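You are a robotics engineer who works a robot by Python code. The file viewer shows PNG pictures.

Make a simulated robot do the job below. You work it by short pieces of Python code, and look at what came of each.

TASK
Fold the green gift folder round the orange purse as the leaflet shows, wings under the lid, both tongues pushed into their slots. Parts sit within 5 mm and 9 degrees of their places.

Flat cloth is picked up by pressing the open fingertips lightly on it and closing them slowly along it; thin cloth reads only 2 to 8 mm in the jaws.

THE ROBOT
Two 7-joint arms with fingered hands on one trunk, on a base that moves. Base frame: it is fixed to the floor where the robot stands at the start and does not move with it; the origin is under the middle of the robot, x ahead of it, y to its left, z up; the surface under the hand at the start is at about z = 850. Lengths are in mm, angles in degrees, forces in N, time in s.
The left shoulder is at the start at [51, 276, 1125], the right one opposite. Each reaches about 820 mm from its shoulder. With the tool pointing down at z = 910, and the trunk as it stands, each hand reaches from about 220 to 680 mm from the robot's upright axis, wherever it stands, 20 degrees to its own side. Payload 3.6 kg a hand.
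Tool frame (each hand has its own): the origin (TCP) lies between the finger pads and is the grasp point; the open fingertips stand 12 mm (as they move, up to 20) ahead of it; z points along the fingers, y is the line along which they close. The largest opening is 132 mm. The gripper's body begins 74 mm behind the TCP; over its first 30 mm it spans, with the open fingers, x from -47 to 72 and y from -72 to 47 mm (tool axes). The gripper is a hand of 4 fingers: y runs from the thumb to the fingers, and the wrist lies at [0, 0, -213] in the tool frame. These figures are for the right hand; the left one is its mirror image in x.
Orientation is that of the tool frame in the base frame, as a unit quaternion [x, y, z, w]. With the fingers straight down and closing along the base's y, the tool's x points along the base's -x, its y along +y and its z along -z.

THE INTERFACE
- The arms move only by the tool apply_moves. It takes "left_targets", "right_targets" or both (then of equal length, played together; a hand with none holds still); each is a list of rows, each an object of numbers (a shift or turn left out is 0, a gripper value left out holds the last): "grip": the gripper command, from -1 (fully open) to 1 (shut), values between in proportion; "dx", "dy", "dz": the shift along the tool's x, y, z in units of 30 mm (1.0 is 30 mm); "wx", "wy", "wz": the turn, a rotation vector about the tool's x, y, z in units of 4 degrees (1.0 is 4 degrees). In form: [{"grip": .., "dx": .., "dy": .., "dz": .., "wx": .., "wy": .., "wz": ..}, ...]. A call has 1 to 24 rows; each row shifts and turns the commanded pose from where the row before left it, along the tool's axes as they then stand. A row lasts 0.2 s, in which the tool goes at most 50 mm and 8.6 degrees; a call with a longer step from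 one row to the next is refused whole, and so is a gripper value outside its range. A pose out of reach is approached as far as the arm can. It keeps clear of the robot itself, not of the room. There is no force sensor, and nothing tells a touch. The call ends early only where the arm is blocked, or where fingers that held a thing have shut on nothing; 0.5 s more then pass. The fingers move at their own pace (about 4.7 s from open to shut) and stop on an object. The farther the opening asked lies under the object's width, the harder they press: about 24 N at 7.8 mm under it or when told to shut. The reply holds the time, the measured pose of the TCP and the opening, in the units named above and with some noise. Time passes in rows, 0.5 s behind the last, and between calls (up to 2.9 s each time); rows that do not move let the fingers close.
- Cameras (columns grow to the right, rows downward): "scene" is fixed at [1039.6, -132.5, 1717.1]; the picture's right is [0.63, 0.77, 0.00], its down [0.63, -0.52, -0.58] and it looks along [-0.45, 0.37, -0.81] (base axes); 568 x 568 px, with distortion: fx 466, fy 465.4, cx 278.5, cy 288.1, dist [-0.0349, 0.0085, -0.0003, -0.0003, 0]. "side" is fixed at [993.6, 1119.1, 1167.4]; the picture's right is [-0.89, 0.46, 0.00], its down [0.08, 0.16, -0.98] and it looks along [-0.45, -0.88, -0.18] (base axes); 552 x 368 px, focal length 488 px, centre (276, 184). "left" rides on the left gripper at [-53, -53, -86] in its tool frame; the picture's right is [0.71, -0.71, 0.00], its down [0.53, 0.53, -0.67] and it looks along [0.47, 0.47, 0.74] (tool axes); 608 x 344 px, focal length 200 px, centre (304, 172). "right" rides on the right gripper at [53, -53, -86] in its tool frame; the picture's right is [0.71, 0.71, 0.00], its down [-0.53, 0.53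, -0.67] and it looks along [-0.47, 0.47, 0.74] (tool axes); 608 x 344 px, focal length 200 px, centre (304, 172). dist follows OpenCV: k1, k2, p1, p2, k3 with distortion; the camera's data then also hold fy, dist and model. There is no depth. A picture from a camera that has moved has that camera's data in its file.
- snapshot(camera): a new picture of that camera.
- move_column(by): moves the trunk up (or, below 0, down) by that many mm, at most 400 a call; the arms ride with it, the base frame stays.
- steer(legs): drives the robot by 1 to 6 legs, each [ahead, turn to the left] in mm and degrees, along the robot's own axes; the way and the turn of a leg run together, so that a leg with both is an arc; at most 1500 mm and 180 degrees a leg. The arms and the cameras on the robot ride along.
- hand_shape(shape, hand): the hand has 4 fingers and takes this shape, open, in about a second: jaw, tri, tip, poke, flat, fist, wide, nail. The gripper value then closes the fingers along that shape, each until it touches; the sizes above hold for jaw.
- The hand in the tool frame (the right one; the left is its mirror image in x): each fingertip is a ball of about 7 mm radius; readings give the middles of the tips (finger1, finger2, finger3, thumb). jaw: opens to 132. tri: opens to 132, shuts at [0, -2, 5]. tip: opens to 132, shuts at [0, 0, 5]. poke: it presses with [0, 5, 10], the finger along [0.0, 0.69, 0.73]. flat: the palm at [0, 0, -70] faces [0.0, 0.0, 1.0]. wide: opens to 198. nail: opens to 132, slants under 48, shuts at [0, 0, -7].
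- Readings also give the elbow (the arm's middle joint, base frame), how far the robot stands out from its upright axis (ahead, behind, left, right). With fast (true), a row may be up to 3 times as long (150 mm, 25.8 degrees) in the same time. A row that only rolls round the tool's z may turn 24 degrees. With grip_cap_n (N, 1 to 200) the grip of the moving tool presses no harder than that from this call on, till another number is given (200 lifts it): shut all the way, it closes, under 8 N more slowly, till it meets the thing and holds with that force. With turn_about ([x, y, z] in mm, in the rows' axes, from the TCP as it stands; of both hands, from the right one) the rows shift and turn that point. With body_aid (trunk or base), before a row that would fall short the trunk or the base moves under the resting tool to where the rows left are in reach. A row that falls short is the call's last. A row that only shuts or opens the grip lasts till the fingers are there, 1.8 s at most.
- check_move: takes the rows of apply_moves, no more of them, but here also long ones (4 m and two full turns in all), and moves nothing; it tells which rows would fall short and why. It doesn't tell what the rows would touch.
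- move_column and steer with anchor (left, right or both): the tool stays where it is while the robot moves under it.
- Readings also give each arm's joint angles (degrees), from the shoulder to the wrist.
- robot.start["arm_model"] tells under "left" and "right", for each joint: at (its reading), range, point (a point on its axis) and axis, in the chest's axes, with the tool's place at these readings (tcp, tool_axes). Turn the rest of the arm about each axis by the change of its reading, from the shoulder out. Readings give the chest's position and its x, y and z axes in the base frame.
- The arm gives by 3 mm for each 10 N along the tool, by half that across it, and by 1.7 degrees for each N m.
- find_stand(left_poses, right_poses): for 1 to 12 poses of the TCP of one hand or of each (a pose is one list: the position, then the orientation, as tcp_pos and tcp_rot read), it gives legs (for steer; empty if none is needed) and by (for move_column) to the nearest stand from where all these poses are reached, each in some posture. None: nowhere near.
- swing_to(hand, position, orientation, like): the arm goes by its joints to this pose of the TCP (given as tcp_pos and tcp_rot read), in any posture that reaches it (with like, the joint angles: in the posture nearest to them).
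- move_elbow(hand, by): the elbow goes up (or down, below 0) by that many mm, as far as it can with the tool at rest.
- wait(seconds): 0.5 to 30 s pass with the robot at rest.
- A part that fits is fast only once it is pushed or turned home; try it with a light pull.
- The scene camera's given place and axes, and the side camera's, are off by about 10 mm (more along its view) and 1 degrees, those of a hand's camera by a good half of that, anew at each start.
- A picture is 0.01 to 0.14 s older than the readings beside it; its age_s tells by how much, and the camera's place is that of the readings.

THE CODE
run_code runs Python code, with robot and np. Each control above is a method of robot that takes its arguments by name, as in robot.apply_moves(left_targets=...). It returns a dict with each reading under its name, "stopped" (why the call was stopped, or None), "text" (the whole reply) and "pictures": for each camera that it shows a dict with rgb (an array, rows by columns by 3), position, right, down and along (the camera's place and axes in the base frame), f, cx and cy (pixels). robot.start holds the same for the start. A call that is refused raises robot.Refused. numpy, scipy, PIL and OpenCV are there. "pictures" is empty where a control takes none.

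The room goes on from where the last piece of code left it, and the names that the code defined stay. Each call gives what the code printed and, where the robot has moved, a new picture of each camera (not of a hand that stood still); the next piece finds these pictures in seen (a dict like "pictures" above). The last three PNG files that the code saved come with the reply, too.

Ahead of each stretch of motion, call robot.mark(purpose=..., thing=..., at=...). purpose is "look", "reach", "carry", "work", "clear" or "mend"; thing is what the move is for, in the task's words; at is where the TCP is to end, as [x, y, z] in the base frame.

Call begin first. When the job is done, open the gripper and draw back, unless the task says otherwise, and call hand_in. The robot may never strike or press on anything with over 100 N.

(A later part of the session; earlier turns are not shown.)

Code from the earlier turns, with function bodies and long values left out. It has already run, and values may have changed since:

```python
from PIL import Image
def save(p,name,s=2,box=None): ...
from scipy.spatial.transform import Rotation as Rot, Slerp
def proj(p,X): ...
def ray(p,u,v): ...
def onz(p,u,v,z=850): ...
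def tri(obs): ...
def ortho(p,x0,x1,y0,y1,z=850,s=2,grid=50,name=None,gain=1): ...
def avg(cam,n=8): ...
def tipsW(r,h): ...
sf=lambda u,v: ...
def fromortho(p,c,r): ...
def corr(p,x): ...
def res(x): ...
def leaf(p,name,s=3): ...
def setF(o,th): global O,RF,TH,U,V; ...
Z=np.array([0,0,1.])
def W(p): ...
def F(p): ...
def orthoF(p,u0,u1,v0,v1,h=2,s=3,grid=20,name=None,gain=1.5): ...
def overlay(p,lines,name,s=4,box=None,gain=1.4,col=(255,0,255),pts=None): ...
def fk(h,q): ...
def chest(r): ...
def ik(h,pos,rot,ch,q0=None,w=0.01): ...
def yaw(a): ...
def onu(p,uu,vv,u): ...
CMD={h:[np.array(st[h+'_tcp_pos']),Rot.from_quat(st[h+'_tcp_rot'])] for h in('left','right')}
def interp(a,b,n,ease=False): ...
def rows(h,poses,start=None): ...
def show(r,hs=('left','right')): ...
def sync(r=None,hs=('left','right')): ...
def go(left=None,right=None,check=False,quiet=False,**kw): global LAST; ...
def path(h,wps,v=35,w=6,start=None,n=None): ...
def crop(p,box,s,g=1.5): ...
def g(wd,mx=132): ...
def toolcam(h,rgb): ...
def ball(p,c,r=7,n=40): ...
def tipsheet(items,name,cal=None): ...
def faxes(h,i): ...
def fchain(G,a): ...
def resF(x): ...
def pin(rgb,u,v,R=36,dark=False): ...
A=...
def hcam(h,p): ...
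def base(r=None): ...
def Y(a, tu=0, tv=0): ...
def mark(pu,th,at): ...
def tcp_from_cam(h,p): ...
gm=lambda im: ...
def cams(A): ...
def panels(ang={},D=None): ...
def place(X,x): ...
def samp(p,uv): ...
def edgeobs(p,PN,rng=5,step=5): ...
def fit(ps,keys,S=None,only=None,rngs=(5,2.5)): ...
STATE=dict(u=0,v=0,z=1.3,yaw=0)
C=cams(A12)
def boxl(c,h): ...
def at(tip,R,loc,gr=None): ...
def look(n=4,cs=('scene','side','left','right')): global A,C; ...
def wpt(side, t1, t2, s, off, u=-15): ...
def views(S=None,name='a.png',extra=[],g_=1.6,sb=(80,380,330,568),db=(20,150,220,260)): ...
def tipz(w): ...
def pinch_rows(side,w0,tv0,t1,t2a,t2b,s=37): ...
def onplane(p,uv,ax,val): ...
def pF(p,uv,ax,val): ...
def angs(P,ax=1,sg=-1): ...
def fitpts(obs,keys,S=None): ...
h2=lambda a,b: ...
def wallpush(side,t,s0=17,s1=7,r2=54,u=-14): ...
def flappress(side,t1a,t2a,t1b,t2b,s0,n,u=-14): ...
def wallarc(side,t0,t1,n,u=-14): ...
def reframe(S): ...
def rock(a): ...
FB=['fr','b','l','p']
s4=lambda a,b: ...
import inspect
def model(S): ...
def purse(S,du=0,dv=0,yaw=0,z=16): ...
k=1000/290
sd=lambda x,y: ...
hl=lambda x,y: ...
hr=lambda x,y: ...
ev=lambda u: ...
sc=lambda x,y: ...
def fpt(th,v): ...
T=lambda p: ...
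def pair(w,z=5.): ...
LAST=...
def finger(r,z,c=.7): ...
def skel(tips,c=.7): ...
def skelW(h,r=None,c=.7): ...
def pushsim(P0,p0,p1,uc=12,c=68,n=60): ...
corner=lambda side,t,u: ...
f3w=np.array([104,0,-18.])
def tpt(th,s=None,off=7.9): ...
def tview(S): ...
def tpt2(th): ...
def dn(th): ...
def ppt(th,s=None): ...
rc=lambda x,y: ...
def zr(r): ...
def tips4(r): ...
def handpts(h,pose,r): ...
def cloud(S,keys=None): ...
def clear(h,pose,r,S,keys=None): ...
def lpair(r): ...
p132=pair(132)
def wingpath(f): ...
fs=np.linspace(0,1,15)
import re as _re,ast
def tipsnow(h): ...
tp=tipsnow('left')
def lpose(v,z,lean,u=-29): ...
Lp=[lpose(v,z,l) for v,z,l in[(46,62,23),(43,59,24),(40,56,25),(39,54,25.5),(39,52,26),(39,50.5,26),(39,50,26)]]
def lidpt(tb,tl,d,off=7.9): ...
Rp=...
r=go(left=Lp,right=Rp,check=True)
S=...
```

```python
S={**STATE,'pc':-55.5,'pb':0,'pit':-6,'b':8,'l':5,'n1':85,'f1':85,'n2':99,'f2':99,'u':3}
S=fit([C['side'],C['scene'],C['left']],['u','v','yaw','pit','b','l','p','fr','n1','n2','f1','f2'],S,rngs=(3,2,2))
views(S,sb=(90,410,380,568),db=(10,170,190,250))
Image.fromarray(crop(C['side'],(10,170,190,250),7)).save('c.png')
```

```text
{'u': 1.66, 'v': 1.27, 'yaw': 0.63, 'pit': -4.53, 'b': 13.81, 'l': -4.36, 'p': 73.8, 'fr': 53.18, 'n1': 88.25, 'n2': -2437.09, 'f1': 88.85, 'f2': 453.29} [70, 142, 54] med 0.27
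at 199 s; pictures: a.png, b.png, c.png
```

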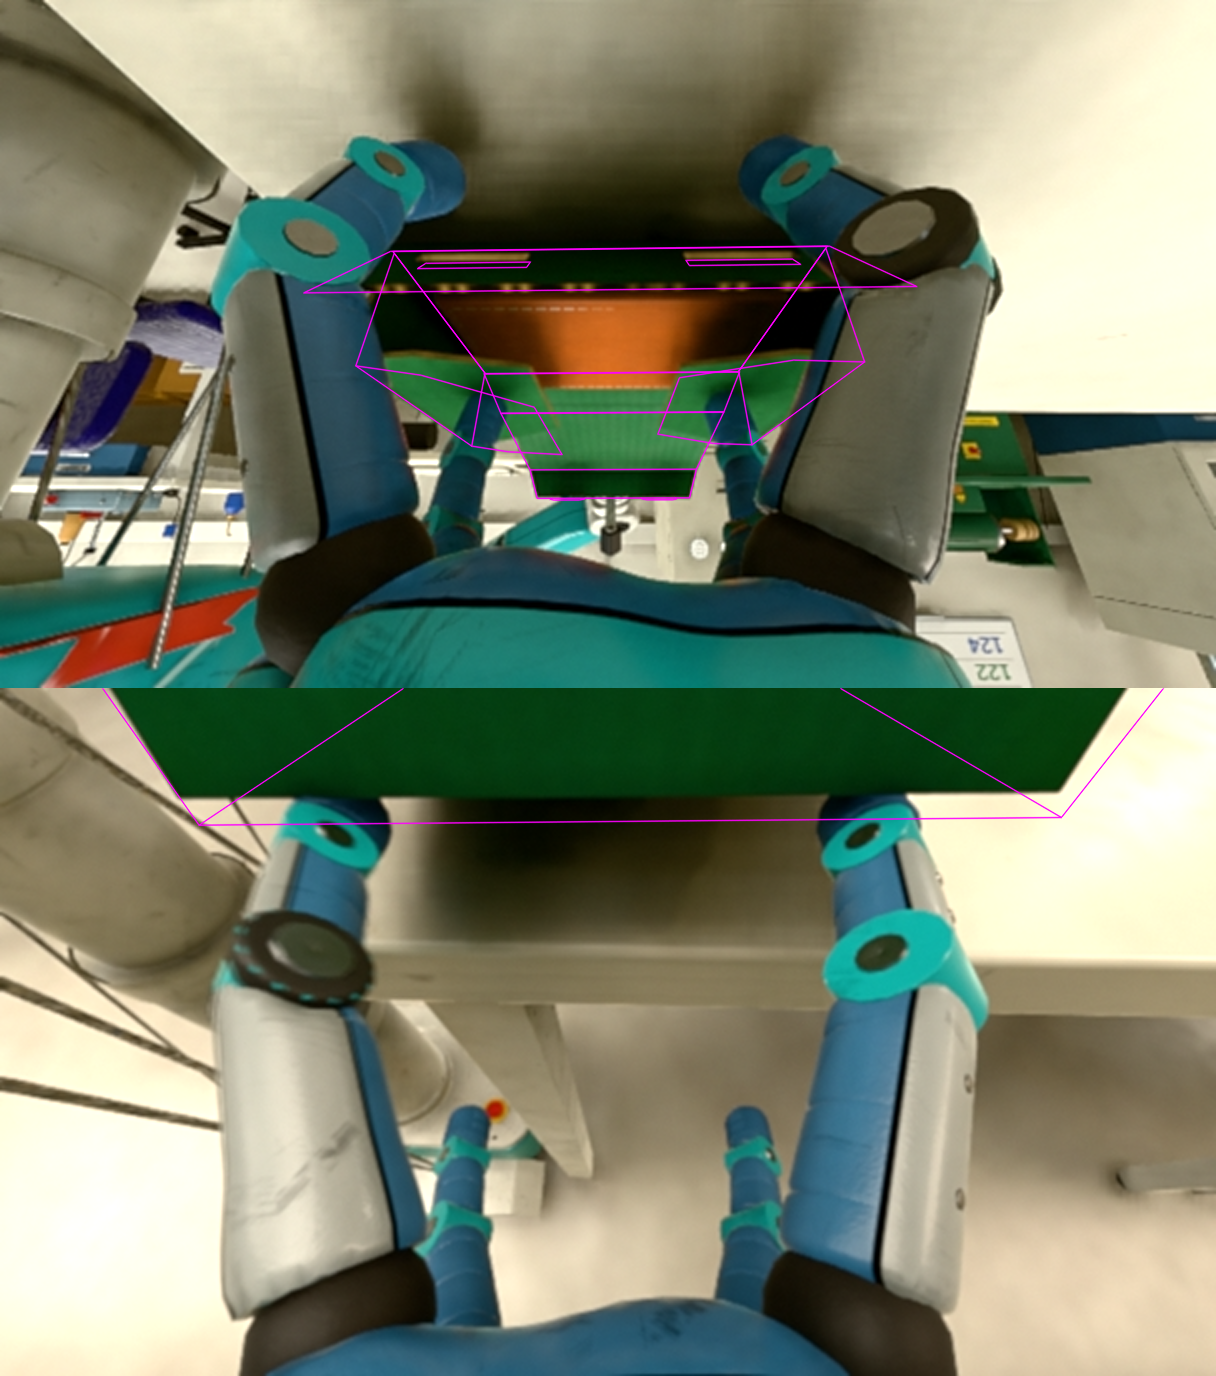

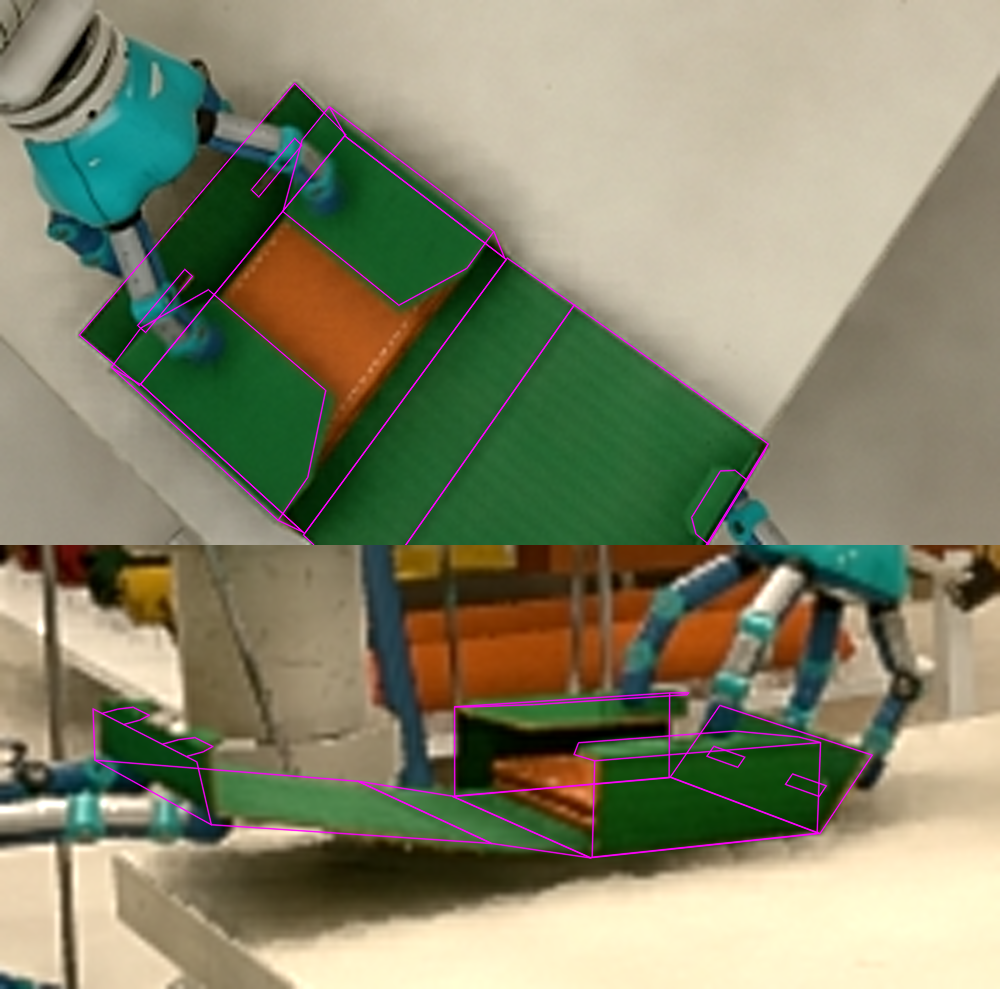

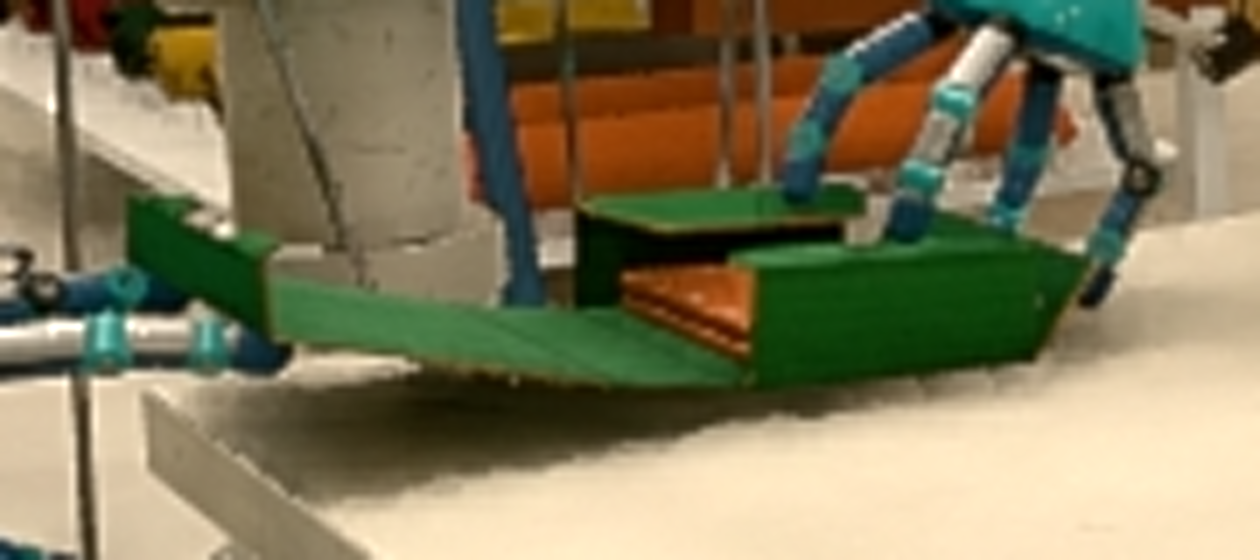

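```python
Lp=[lpose(39,z,l,u)[:2] for z,l,u in[(47,24.5,-28.5),(42,21.5,-28),(37,18.5,-27.5),(33,16,-27),(30,14.5,-27),(28.5,14,-27)]]
Rp=[tuple(CMD['right'])]*3+[at(lidpt(b,l,d)+[1.5,0,0],Y(-45,tu=la),p132)[:2] for b,l,d,la in[(12.5,12,104,67),(15,14,104,66),(18.5,17,103.5,65),(23,21,103,64),(28,25,103,63),(33.5,29.5,102.5,62),(39,34,102,62),(44.5,38,102,62),(49.5,41.5,102,62),(53,44,102,62)]]
for p in Rp: print(clear('right',p,73,STATE)[3:],end=' ')
print(clear('left',Lp[-1],55,STATE,['fr']))
mark('work','lid of the green gift folder',Rp[-1][0])
r=go(left=Lp,right=Rp,check=True)
if 'every row' in r['text']:
    go(left=Lp,right=Rp);look(3);print(F(tipsnow('left')),F(tipsnow('right')))
    STATE.update(n1=88,f1=88,n2=121,f2=121,b=53,l=44,p=74);S={**STATE,'u':1.5};views(S,sb=(90,410,380,568),db=(0,140,200,250))
```

```text
('tab', np.float64(35.0)) ('tab', np.float64(35.0)) ('tab', np.float64(35.0)) ('tab', np.float64(40.1)) ('tab', np.float64(49.6)) ('tab', np.float64(62.4)) ('tab', np.float64(77.9)) ('tab', np.float64(93.2)) ('tab', np.float64(16.0)) ('tab', np.float64(27.0)) ('tab', np.float64(35.1)) ('tab', np.float64(39.9)) ('tab', np.float64(41.7)) (np.float64(23.2), 'f2.1', 'fr', 'tab', np.float64(2.7))
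every row is in reach
left fingertips at the last pose, as now bent (base frame): [[713.0, -228.0, 859.0], [786.0, -210.0, 877.0], [765.0, -134.0, 877.0], [692.0, -154.0, 859.0]]
right fingertips at the last pose, as now bent (base frame): [[863.0, -94.0, 990.0], [910.0, -80.0, 900.0], [938.0, -180.0, 899.0], [891.0, -193.0, 991.0]]
t 203.4 stopped None
left F [-63.39   1.08  30.9 ] err [2.66 1.08 6.98] [ 0.34 -1.24  0.02] w 96.3 q [59.6, 45.9, -70.9, 114.0, -107.9, 71.2, 124.3] 
   tips [[-54.5, -0.5, 5.0], [0.4, 54.5, 4.7], [55.1, -0.4, 5.7], [0.3, -55.0, 5.0]]
right F [108.23   0.04  96.  ] err [-0.21  0.04 -0.61] [-0.21  0.19  0.18] w 131.8 q [52.0, 56.8, -70.5, 111.6, 120.1, -29.2, 73.6] 
   tips [[73.1, -0.2, 4.9], [0.5, 72.7, 5.5], [-72.8, -0.6, 4.6], [-0.7, -72.7, 4.5]]
[[-100.56  -38.45    9.  ]
 [ -26.1   -39.31   27.  ]
 [ -25.4    38.31   27.  ]
 [-101.09   38.47    9.  ]] [[ 79.98  51.73 141.  ]
 [128.74  51.74  50.  ]
 [129.1  -52.1   49.  ]
 [ 80.34 -52.12 141.  ]]
at 203 s; pictures: scene, right, left, side, a.png, b.png
```

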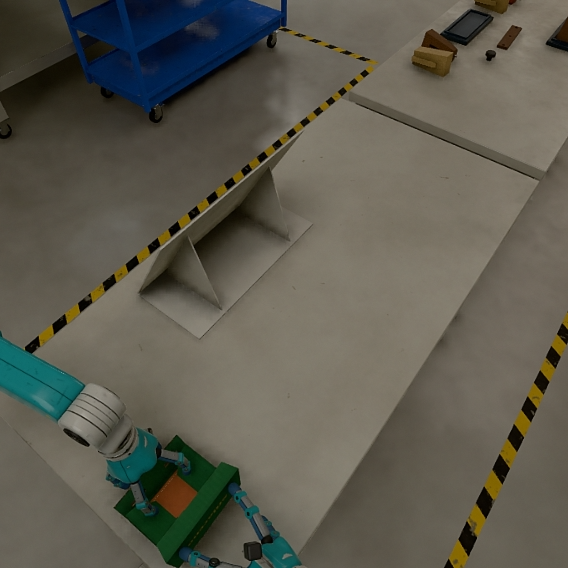

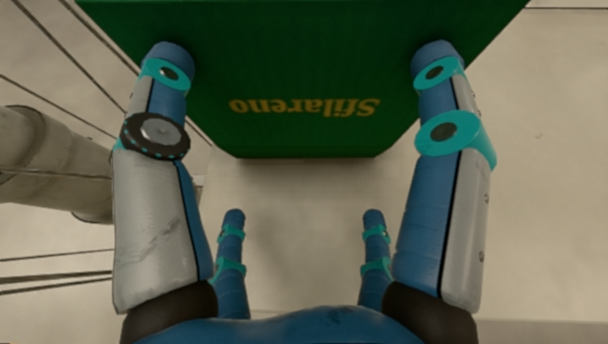

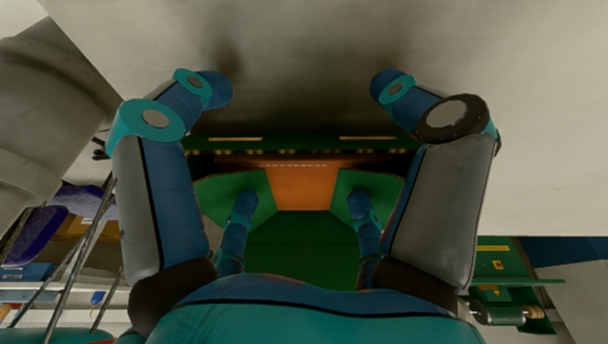

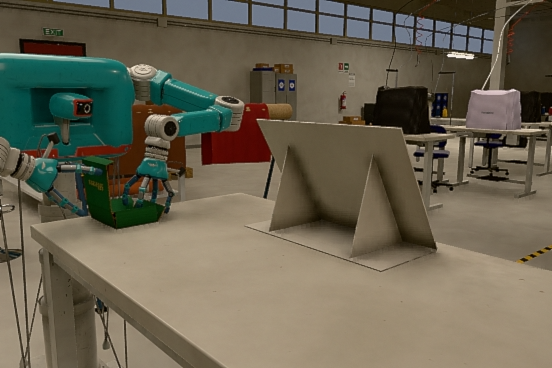

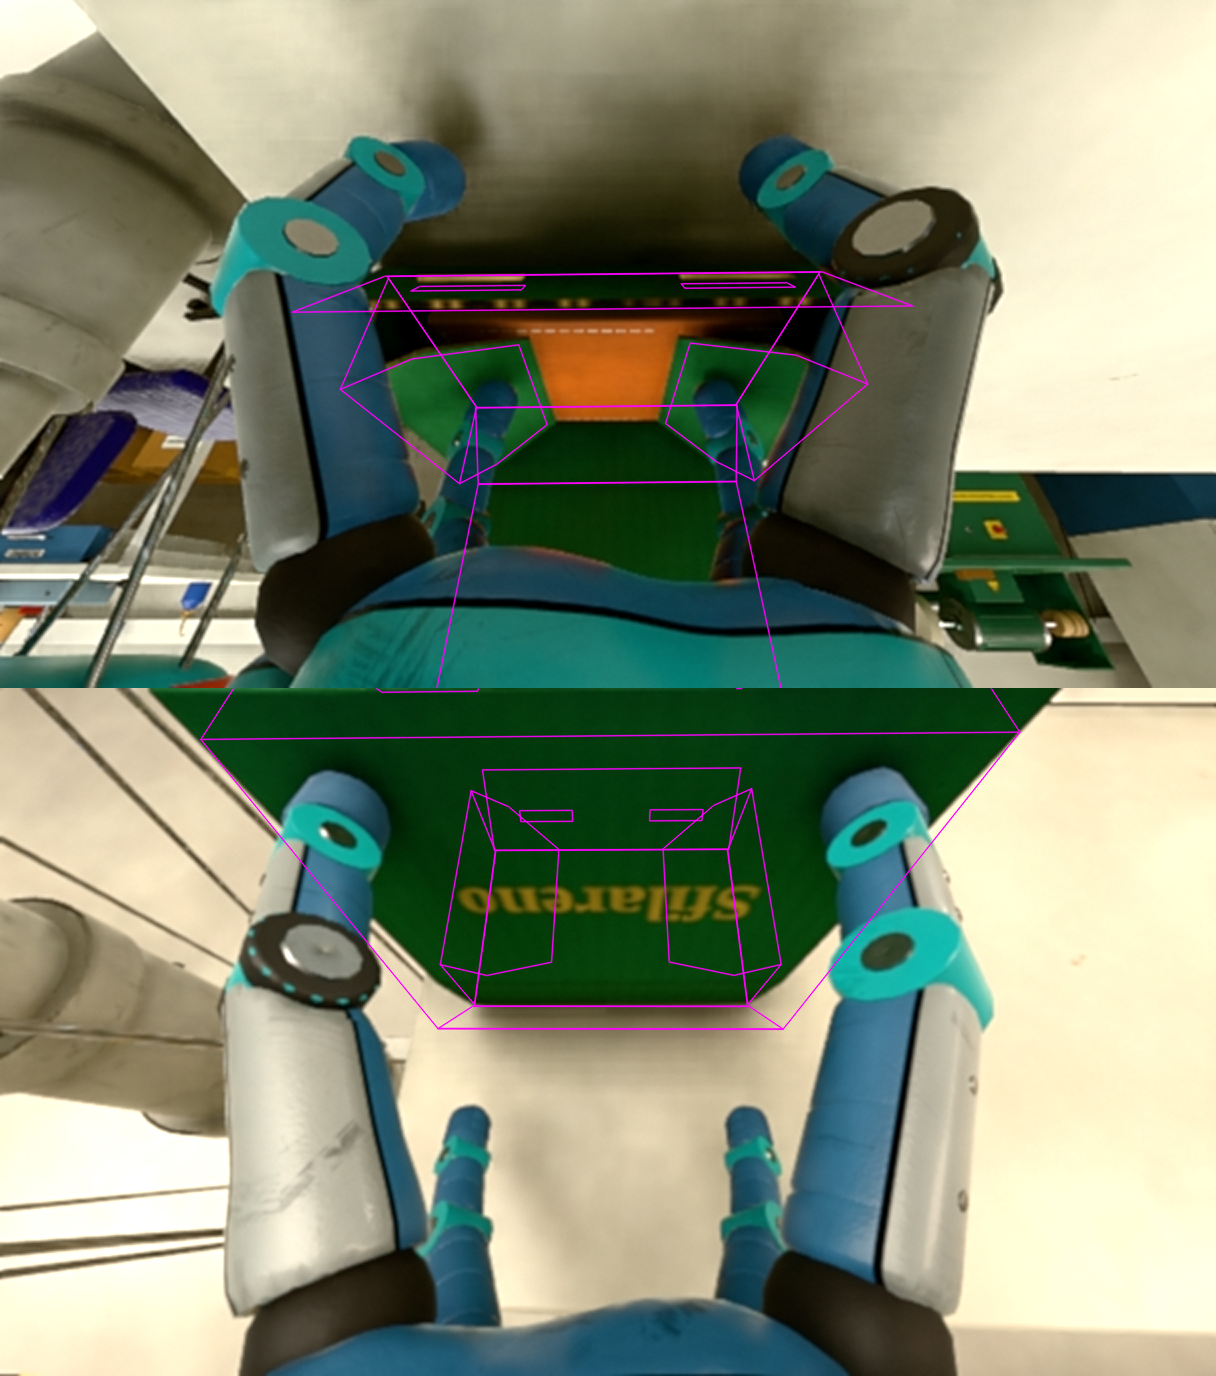

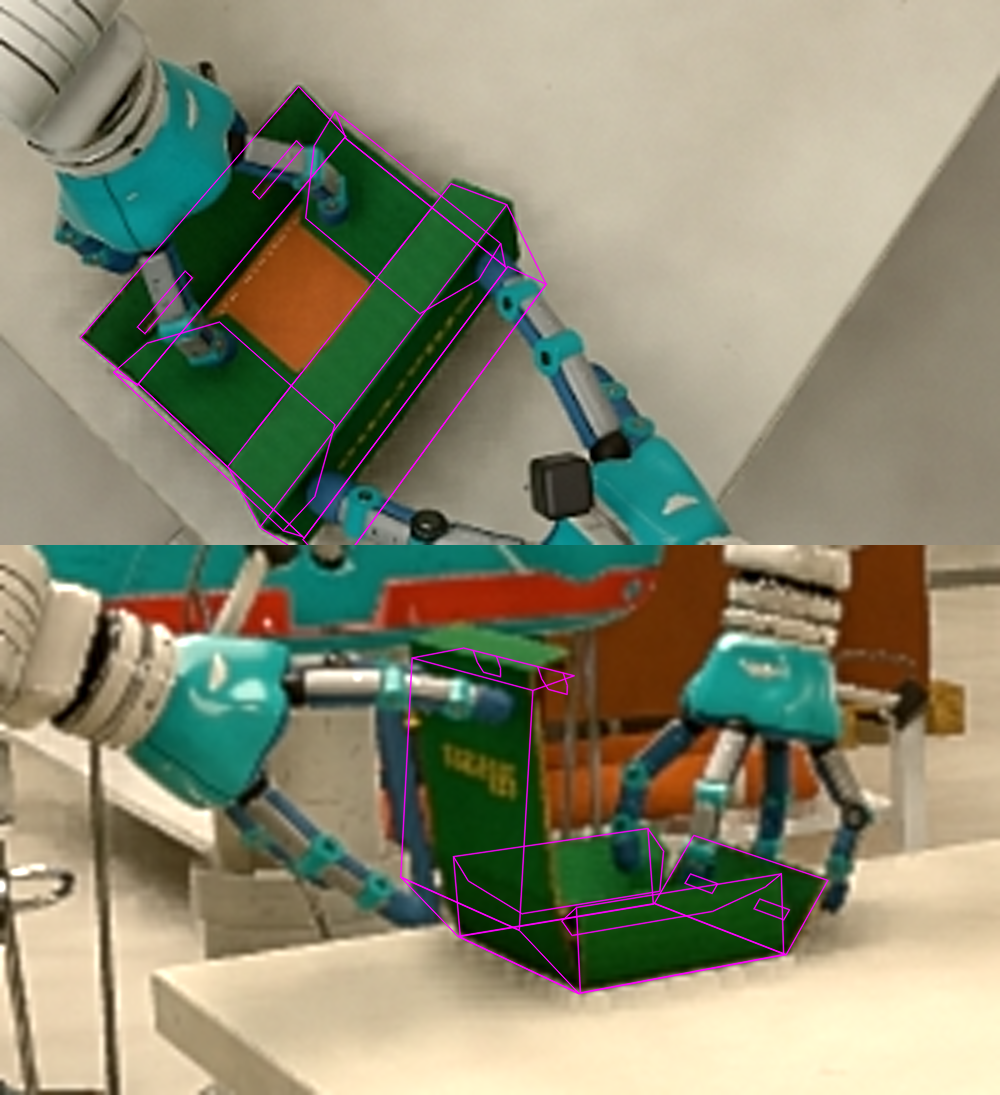

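```python
sc=lambda x,y:np.array([90+x/k,410+y/k]);sd=lambda x,y:np.array([x/5,140+(y-545)/5])
S=fitpts([('side','l',1,sd(411,641)),('side','l',2,sd(531,672)),('side','p',2,sd(567,652)),('scene','l',2,sc(511,201)),('scene','p',2,sc(455,177)),('right','b',0,hr(474,1005)),('right','b',3,hr(748,1004)),('scene','b',2,sc(521,258))],['u','v','b','l','p'],{**STATE,'b':75,'l':8})
S=fit([C['side'],C['scene'],C['right']],['u','v','yaw','b','l','p'],S,only=FB,rngs=(2.5,2))
Sr=fit([C['right']],['u','v','yaw','b','l'],S,only=['b','l'],rngs=(2.5,2))
views(S,sb=(90,410,380,568),db=(0,140,200,250))
LH=lpose(39,32,14.5,-27)
for l in(25,30,35,40): print(l,clear('left',lpose(39,35,15.5,-25),55,{**S,'b':90,'l':l},['l','p','tn','tf']),clear('left',lpose(39,58,28,-27),55,{**S,'b':90,'l':l},['l','p','tn','tf']))
```

```text
{'u': 0.4, 'v': 0.5, 'b': 74.2, 'l': 13.9, 'p': 73.0} res [-0.6  0.3 -0.4  0.3  0.2 -0.2 -0.6 -0.1 -0.4  0.4  0.1 -0.3  1.   0.3 -0.3  0.3]
{'u': 0.84, 'v': 1.24, 'yaw': 0.23, 'b': 76.43, 'l': 10.69, 'p': 81.61} [47, 61, 34] med 0.28
{'u': 0.58, 'v': -0.34, 'yaw': 0.22, 'b': 78.06, 'l': 9.04} [51] med 0.15
25 (np.float64(29.6), 'palm', 'p', 'tab', np.float64(7.2)) (np.float64(35.0), 'f0.0', 'tf', 'tab', np.float64(14.4))
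30 (np.float64(19.1), 'palm', 'p', 'tab', np.float64(7.2)) (np.float64(25.4), 'f0.0', 'tf', 'tab', np.float64(14.4))
35 (np.float64(8.9), 'palm', 'p', 'tab', np.float64(7.2)) (np.float64(15.8), 'f0.0', 'tf', 'tab', np.float64(14.4))
40 (np.float64(-0.0), 'palm', 'p', 'tab', np.float64(7.2)) (np.float64(6.2), 'f0.0', 'tf', 'tab', np.float64(14.4))
at 203 s; pictures: a.png, b.png
```

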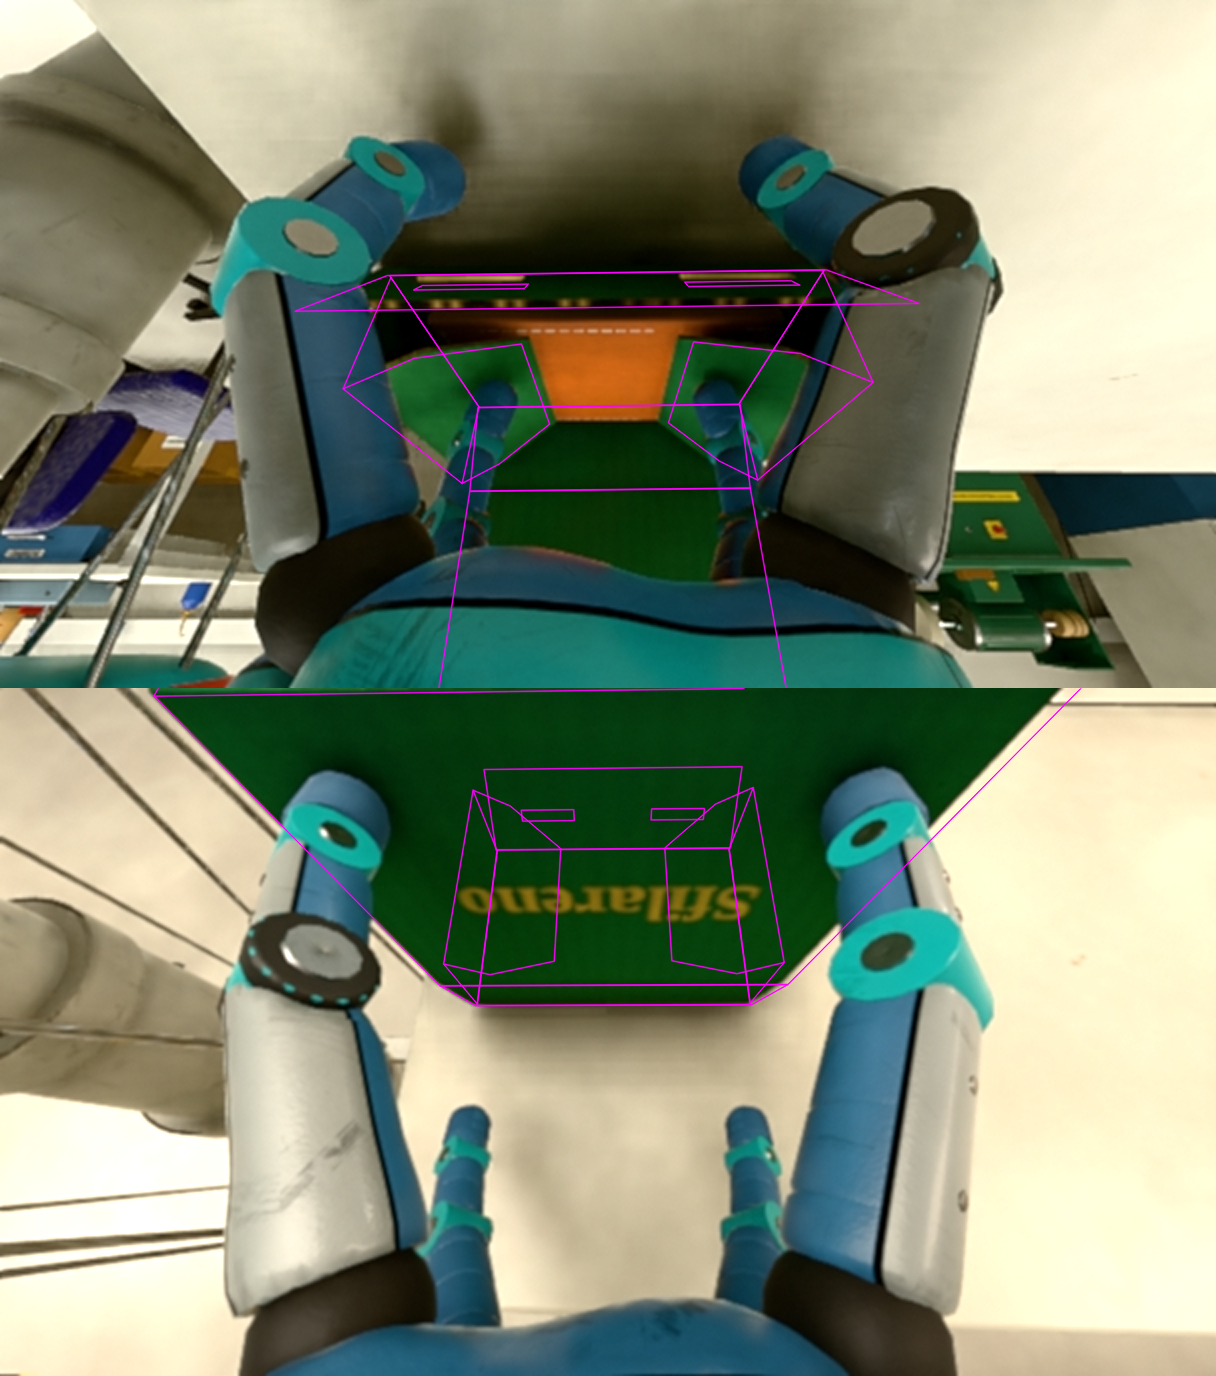

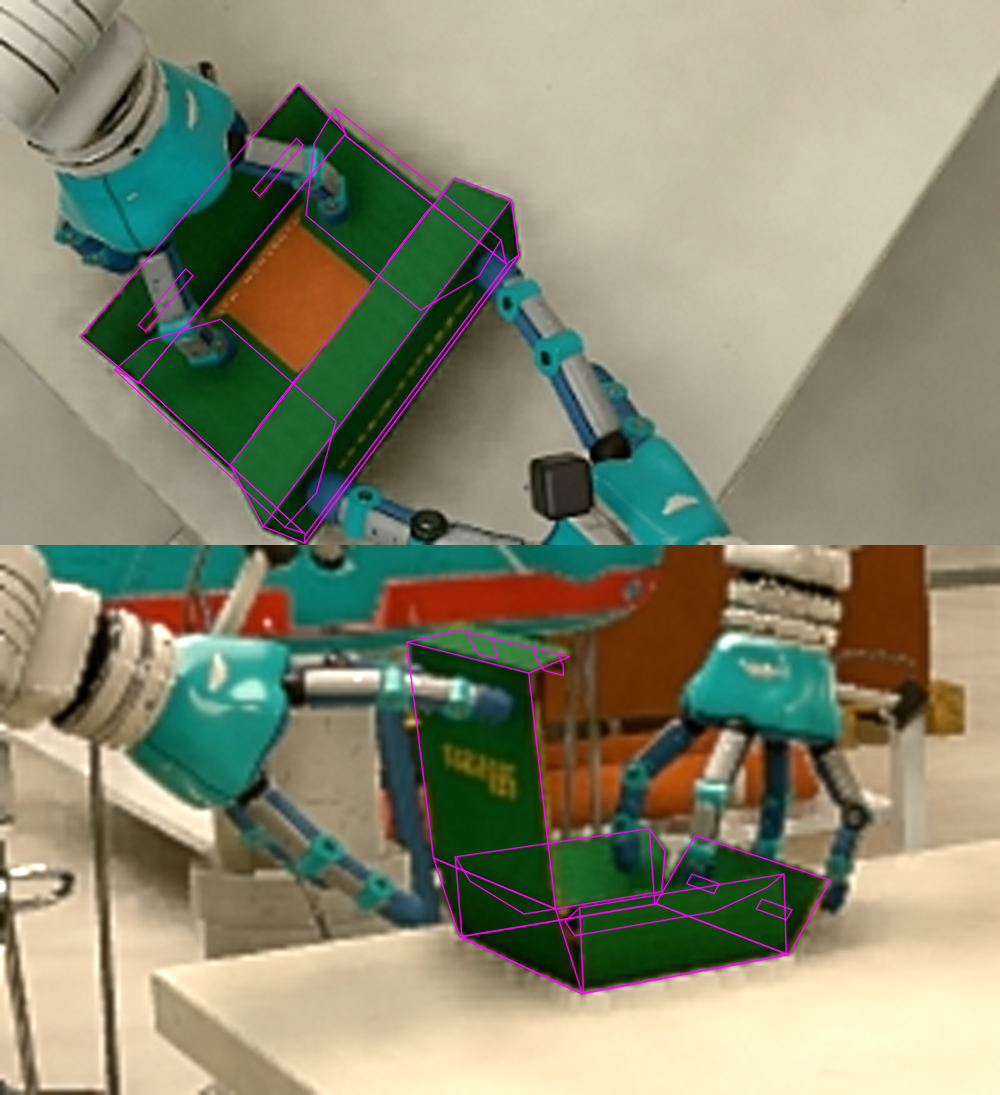

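```python
reframe({'u':.6,'v':0,'yaw':.2})
Rp=[at(lidpt(b,l,d),Y(-45,tu=la),p132)[:2] for b,l,d,la in[(79,10,96.5,62),(83,10,97.3,61.5),(88,10,98.2,61),(90,14,99.2,60),(90,20,100.3,59),(90,25.5,101.3,58.2),(90,30,102,57.5),(90,32,102.4,57)]]
Lp=interp(CMD['left'],LH[:2],2)
mark('work','lid of the green gift folder',Rp[-1][0])
r=go(left=Lp,right=Rp,check=True)
if 'every row' in r['text']:
    go(left=Lp,right=Rp);look(3);print(F(tipsW(LAST,'left')),F(tipsW(LAST,'right')))
    STATE.update(n1=90,f1=90,n2=119,f2=119,b=90,l=32)
    S=fit([C['side'],C['scene'],C['right']],['u','v','yaw','b','l','p'],STATE,only=FB,rngs=(2.5,2));views(S,sb=(90,410,380,568),db=(20,140,220,250))
```

```text
every row is in reach
left fingertips at the last pose, as now bent (base frame): [[713.0, -228.0, 862.0], [786.0, -209.0, 881.0], [765.0, -134.0, 881.0], [692.0, -154.0, 862.0]]
right fingertips at the last pose, as now bent (base frame): [[795.0, -112.0, 989.0], [849.0, -97.0, 902.0], [877.0, -196.0, 902.0], [823.0, -212.0, 989.0]]
t 205.5 stopped None
left F [-64.09   0.92  30.9 ] err [2.52 0.69 3.82] [ 0.25 -0.41  0.01] w 95.3 q [59.8, 45.8, -71.0, 114.1, -108.0, 71.5, 124.5] 
   tips [[-54.5, -0.5, 5.0], [0.4, 51.6, 5.4], [55.1, -0.4, 5.7], [0.3, -55.0, 5.0]]
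right F [40.93  1.41 98.8 ] err [0.69 1.41 1.54] [0.28 0.37 0.15] w 131.6 q [67.3, 48.1, -83.8, 110.9, 104.7, -20.9, 97.2] 
   tips [[71.3, -0.2, 5.0], [0.5, 72.7, 5.5], [-72.8, -0.6, 4.6], [-0.7, -72.7, 4.5]]
[[-100.51  -37.08   15.9 ]
 [ -27.29  -35.43   34.98]
 [ -25.12   40.01   35.51]
 [-100.05   40.21   16.29]] [[  9.33  51.41 138.93]
 [ 63.69  53.45  53.09]
 [ 64.72 -50.21  53.07]
 [  9.83 -50.76 139.  ]]
{'u': -0.28, 'v': 0.66, 'yaw': -0.03, 'b': 90.4, 'l': 29.52, 'p': 77.08} [47, 85, 53] med 0.26
at 205 s; pictures: scene, right, side, a.png, b.png
```

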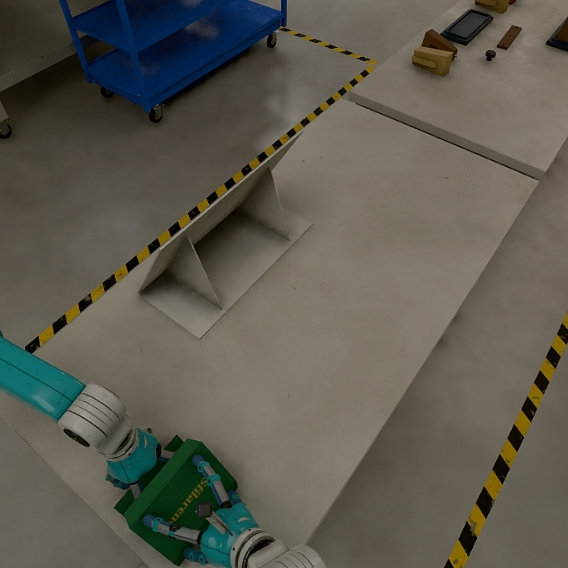

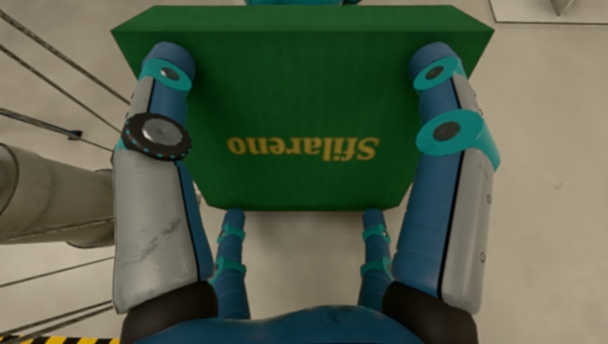

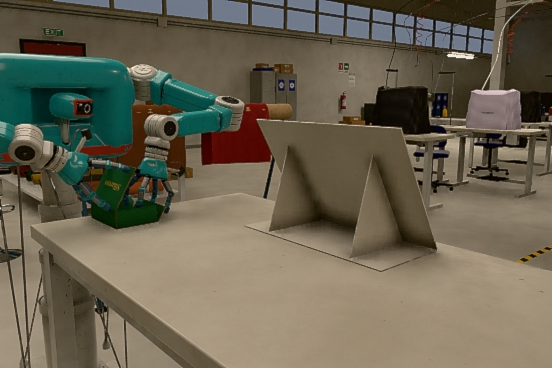

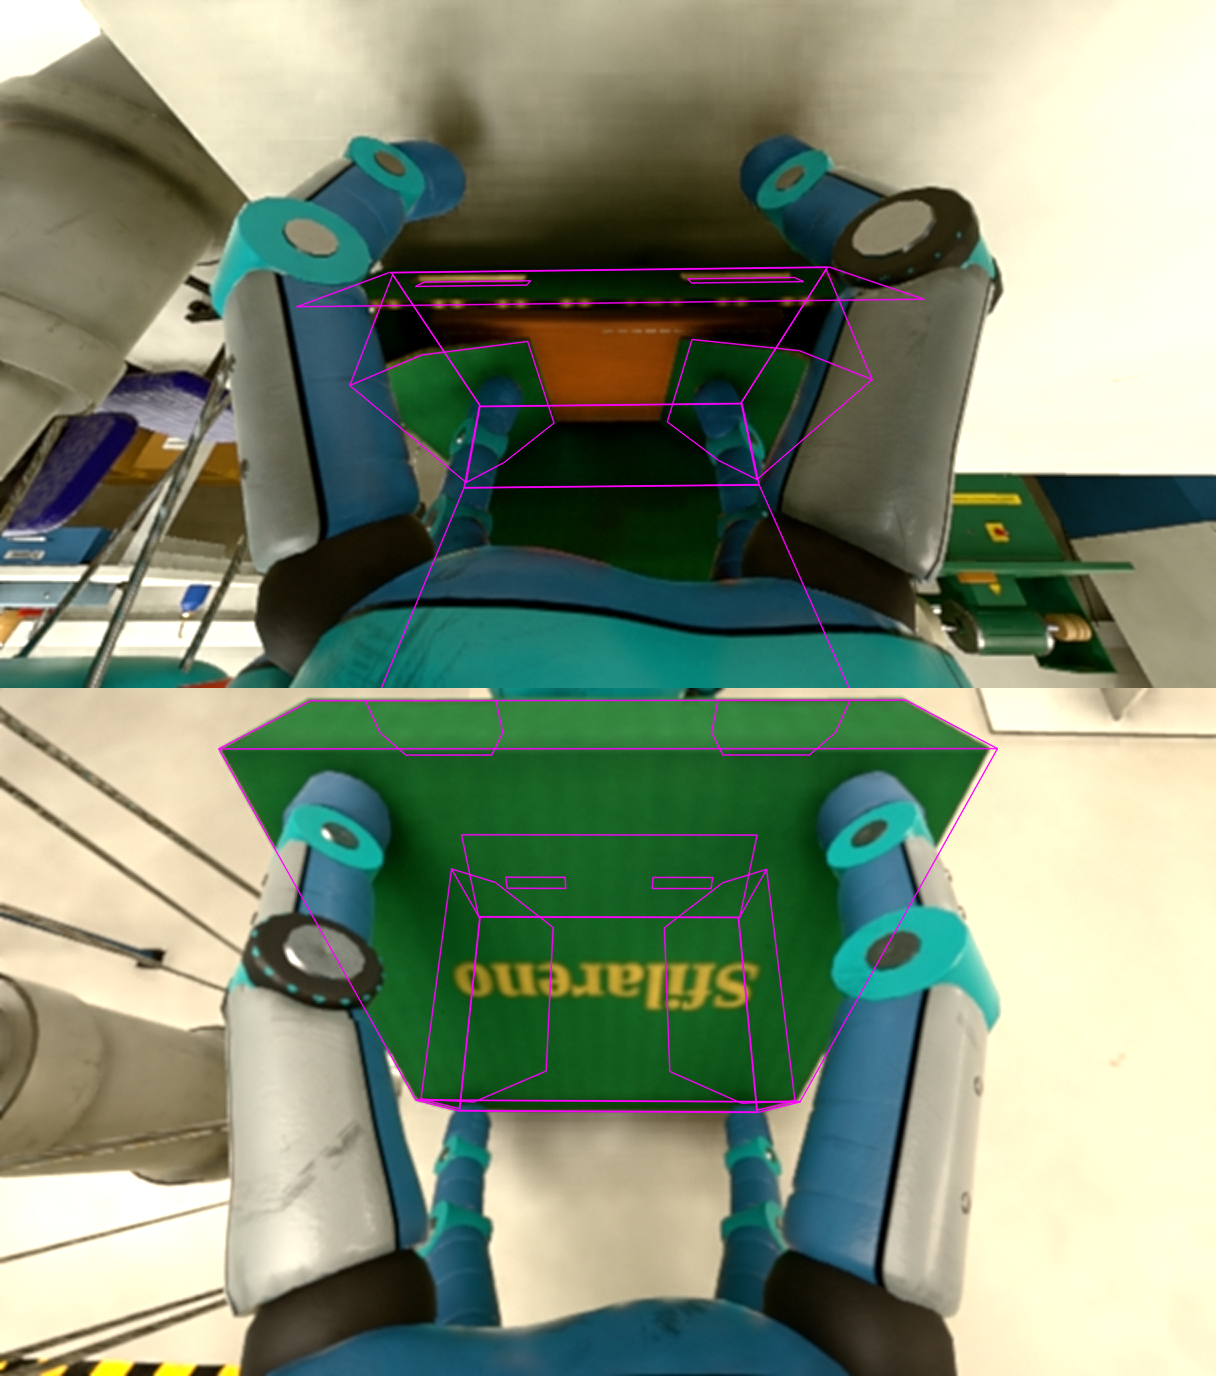

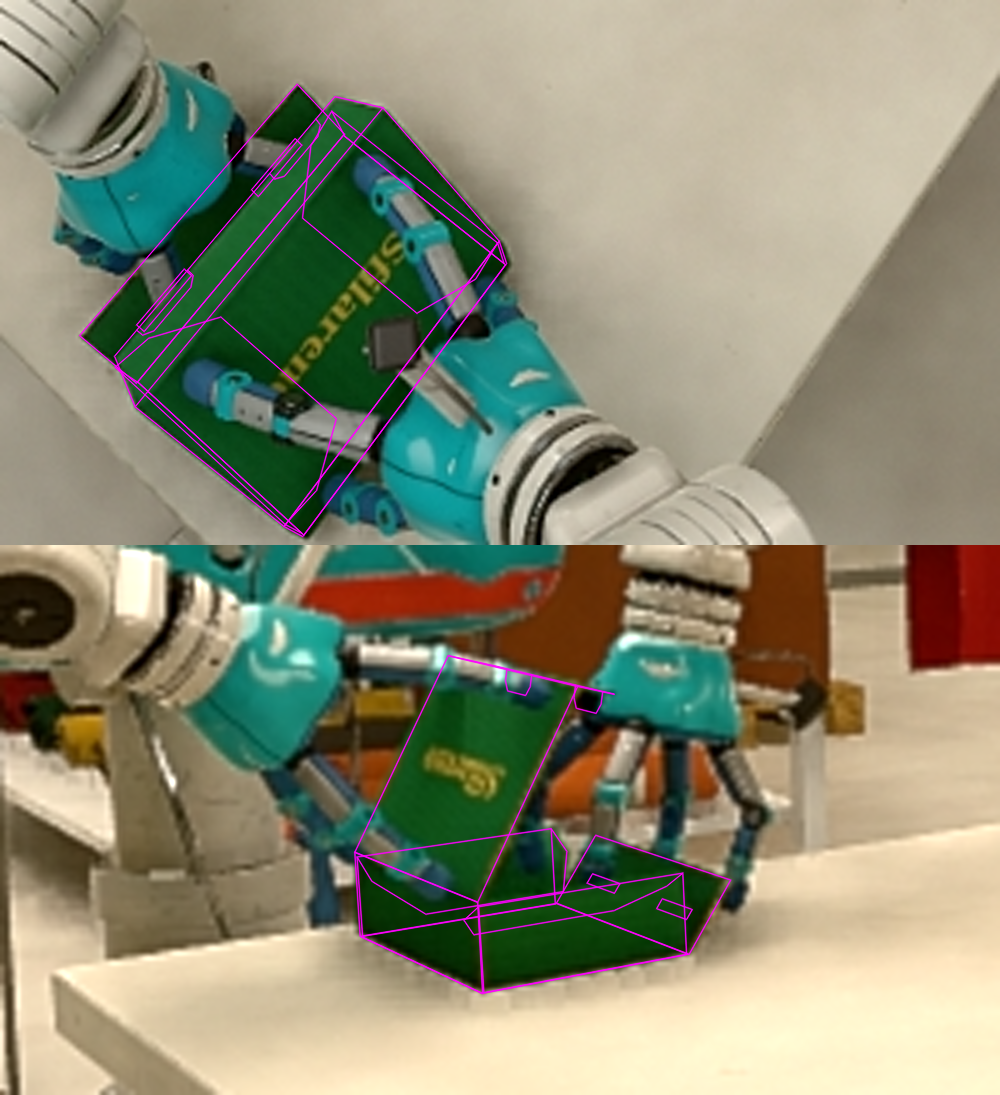

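```python
def relfit(S0,keys=('u','v','z','yaw','b','l','p'),only=('b','l','p')):
    Sr=fit([C['right']],list(keys),S0,only=list(only),rngs=(4,2.5,2))
    p,R=tcp_from_cam('right',A['right']) if len(inspect.signature(tcp_from_cam).parameters)==2 else tcp_from_cam(A['right'])
    T_=F(p+R.apply(np.array(LAST['right_fingertips'])));L=F(model(Sr)['l']);h=(L[0]+L[3])/2;e=(L[1]+L[2])/2-h;e/=np.linalg.norm(e);n=np.array([e[2],0,-e[0]])
    print('hinge',h,'alpha',round(180-Sr['b']-Sr['l'],1),'tcp err',RF.inv().apply(p-CMD['right'][0]));print('d',(T_-h)@e,'off',(T_-h)@n);return Sr
Sr=relfit(S);Sr=relfit({**S,'b':90},('u','v','z','yaw','l','p'))
```

```text
{'u': -0.37, 'v': 0.08, 'z': 0.55, 'yaw': 0.02, 'b': 90.78, 'l': 29.3, 'p': 75.43} [54] med 0.09
hinge [54.51  0.1  46.04] alpha 59.9 tcp err [0.8  0.48 1.04]
d [102.45   0.93   0.56 102.42] off [ 7.39 11.42 12.13  7.68]
{'u': -0.58, 'v': 0.09, 'z': 0.77, 'yaw': 0.05, 'l': 30.33, 'p': 75.11} [53] med 0.16
hinge [54.92  0.13 46.27] alpha 59.7 tcp err [0.8  0.48 1.04]
d [102.42   0.87   0.52 102.41] off [ 7.37 10.95 11.66  7.66]
at 205 s; pictures: none, as the robot has not moved
```

```python
rear=np.array([-36.5,36.5,5.]);HG=np.array([54.2,0,45.6])
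def rpose(al,press=2.5,dr=-.5,extra=0):
    a=np.radians(al);e=np.array([-np.cos(a),0,np.sin(a)]);n=np.array([np.sin(a),0,np.cos(a)])
    return at(HG+7.5*n+dr*e-press*Z,Y(-45,tu=al-extra),rear)[:2]
als=[59,59,58.5,58,56.5,54,50,45,40,35,31,29,28]
Rp=[rpose(a,pz) for a,pz in zip(als,[0,1.5]+[2.5]*20)]
RL=Y(180,tu=3)
Lp=[tuple(CMD['left'])]*2+[lpose(39,z,l,u)[:2] for z,l,u in[(37,17,-27),(47,22,-27),(58,26,-29),(63,26,-47),(63,24,-78)]]
ws=[96]*7
L2=path('left',[(W([-165,0,50]),Y(205,tu=-10)),(W([-192,0,36]),Y(186,tu=0)),at([-92,0,26],RL,f3w)],start=Lp[-1],n=13,v=12)
for i,p in enumerate(L2): w=min(198,96+8.5*(i+1));ws.append(w);Lp.append((p[0],p[1],g(w,198)))
for i,p in enumerate(Lp):
    Sx={**STATE,'l':90-als[min(i,len(als)-1)],'n2':86,'f2':86}
    print(i,clear('left',p,min(104,7+ws[i]/2),Sx,['l','p','tn','tf','fr']),clear('left',p,min(104,7+ws[max(0,i-3)]/2),Sx,['fr'])[-1])
r=go(left=Lp,right=Rp,check=True)
```

```text
0 (np.float64(19.7), 'palm', 'p', 'tab', np.float64(5.5)) 5.5
1 (np.float64(19.7), 'palm', 'p', 'tab', np.float64(5.5)) 5.5
2 (np.float64(18.9), 'palm', 'p', 'tab', np.float64(7.2)) 7.2
3 (np.float64(17.6), 'f3.2', 'fr', 'tab', np.float64(10.8)) 10.8
4 (np.float64(13.9), 'f3.2', 'fr', 'tab', np.float64(16.9)) 16.9
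5 (np.float64(24.5), 'f0.0', 'tf', 'tab', np.float64(21.9)) 21.9
6 (np.float64(18.9), 'f1.2', 'fr', 'tab', np.float64(24.3)) 24.3
7 (np.float64(18.3), 'f1.2', 'fr', 'tab', np.float64(23.7)) 24.8
8 (np.float64(19.1), 'f1.2', 'fr', 'tab', np.float64(23.3)) 25.5
9 (np.float64(19.1), 'f0.2', 'fr', 'tab', np.float64(23.3)) 26.4
10 (np.float64(18.7), 'f0.2', 'fr', 'tab', np.float64(23.7)) 26.4
11 (np.float64(17.8), 'f0.2', 'fr', 'tab', np.float64(24.7)) 27.0
12 (np.float64(18.2), 'f0.2', 'fr', 'tab', np.float64(28.3)) 27.8
13 (np.float64(17.6), 'f0.2', 'fr', 'tab', np.float64(31.5)) 27.9
14 (np.float64(15.8), 'f0.2', 'fr', 'tab', np.float64(34.1)) 27.1
15 (np.float64(12.9), 'f0.2', 'fr', 'tab', np.float64(36.6)) 27.9
16 (np.float64(9.0), 'f0.2', 'fr', 'tab', np.float64(38.7)) 28.5
17 (np.float64(4.7), 'f0.2', 'fr', 'tab', np.float64(34.4)) 23.0
18 (np.float64(2.8), 'f0.2', 'fr', 'tab', np.float64(27.2)) 16.6
19 (np.float64(7.3), 'f0.2', 'fr', 'tab', np.float64(18.4)) 11.7
every row is in reach
left fingertips at the last pose, as now bent (base frame): [[560.0, -232.0, 861.0], [626.0, -267.0, 858.0], [665.0, -202.0, 855.0], [597.0, -164.0, 858.0]]
right fingertips at the last pose, as now bent (base frame): [[756.0, -124.0, 949.0], [843.0, -98.0, 901.0], [871.0, -198.0, 900.0], [783.0, -223.0, 949.0]]
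at 205 s; pictures: scene, side
```

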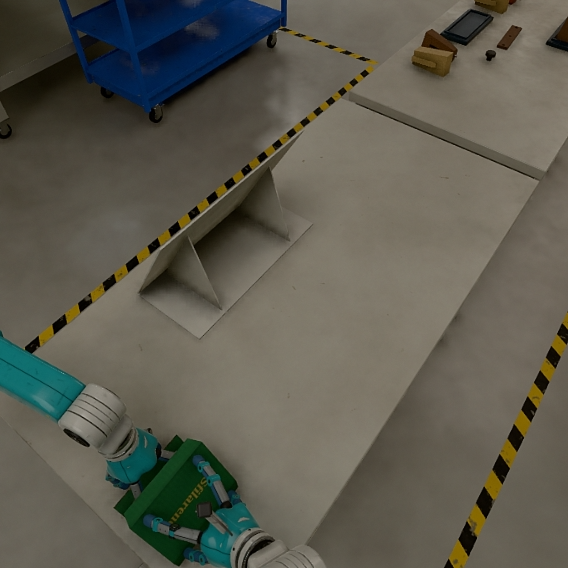

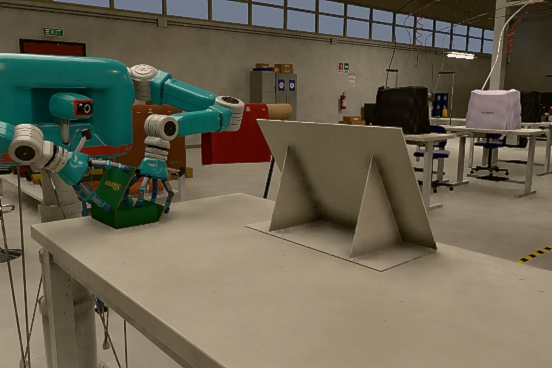

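```python
als=[58,57,56,55,54,50.5,45,39,33,29]
Rp=[rpose(a,pz) for a,pz in zip(als,[0,1.5]+[2.5]*20)]
Lp=[tuple(CMD['left'])]*2+[lpose(39,z,l,u)[:2] for z,l,u in[(37,17,-27),(47,22,-27),(57,26,-29),(62,26,-47),(63,26,-76),(63,26,-100),(63,26,-115),(63,26,-122)]]
Lp=[(p[0],p[1],g(96+8.5*(i-6),198)) if i>6 else p for i,p in enumerate(Lp)]
cl=[clear('left',p,55+4.2*max(0,i-6),{**STATE,'l':90-als[i]+1,'u':-.7},['l','p','tn','tf','fr'])[0] for i,p in enumerate(Lp)];print(cl)
mark('work','lid of the green gift folder',Rp[-1][0])
r=go(left=Lp,right=Rp,check=True)
if 'every row' in r['text'] and min(cl)>5:
    go(left=Lp,right=Rp);look(3);print(F(tipsW(LAST,'right')))
    STATE.update(n1=85,f1=85,n2=90,f2=90,b=90,l=61)
    S=fit([C['side'],C['scene'],C['right']],['u','v','yaw','b','l','p'],STATE,only=FB,rngs=(3,2));Sr=relfit(S);views(S,sb=(90,410,380,568),db=(20,140,220,250))
```

```text
[np.float64(14.9), np.float64(12.7), np.float64(11.0), np.float64(14.1), np.float64(12.1), np.float64(16.5), np.float64(19.3), np.float64(24.0), np.float64(32.5), np.float64(36.5)]
every row is in reach
left fingertips at the last pose, as now bent (base frame): [[628.0, -252.0, 879.0], [693.0, -233.0, 911.0], [674.0, -160.0, 912.0], [607.0, -178.0, 878.0]]
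right fingertips at the last pose, as now bent (base frame): [[757.0, -123.0, 950.0], [843.0, -98.0, 900.0], [871.0, -198.0, 900.0], [784.0, -222.0, 950.0]]
t 208.6 stopped None
left F [-157.46   -0.97   47.5 ] err [ 1.79 -0.97 -2.9 ] [-0.01 -0.03  0.11] w 120.1 q [49.3, 67.0, -63.6, 119.4, -94.5, 57.9, 104.0] 
   tips [[-66.7, 0.5, 5.9], [0.2, 66.8, 5.7], [67.0, -0.3, 5.1], [0.5, -66.3, 4.8]]
right F [16.17 -1.   78.7 ] err [ 0.62 -1.   -0.12] [0.13 0.06 0.13] w 132.1 q [92.0, 33.9, -99.3, 106.2, 90.3, -34.7, 132.0] 
   tips [[73.2, 0.4, 5.4], [0.5, 72.7, 5.5], [-72.8, -0.6, 4.6], [-0.1, -71.8, 4.6]]
[[-31.57  50.89  99.1 ]
 [ 58.    50.92  49.21]
 [ 58.68 -52.74  49.77]
 [-30.27 -51.99  99.19]]
{'u': -5.49, 'v': 0.65, 'yaw': 0.56, 'b': 86.91, 'l': 63.4, 'p': 66.18} [51, 117, 8] med 0.18
{'u': 102.25, 'v': -190.42, 'z': 15.68, 'yaw': 176.32, 'b': 237.84, 'l': -19.67, 'p': 66.18} [1] med 0.0
hinge [  71.03 -188.41  -22.83] alpha -38.2 tcp err [ 0.85 -1.76  0.18]
d [-167.87  -66.75  -61.38 -161.76] off [-32.6  -48.73 -49.74 -33.63]
at 209 s; pictures: scene, right, left, side, a.png, b.png
```

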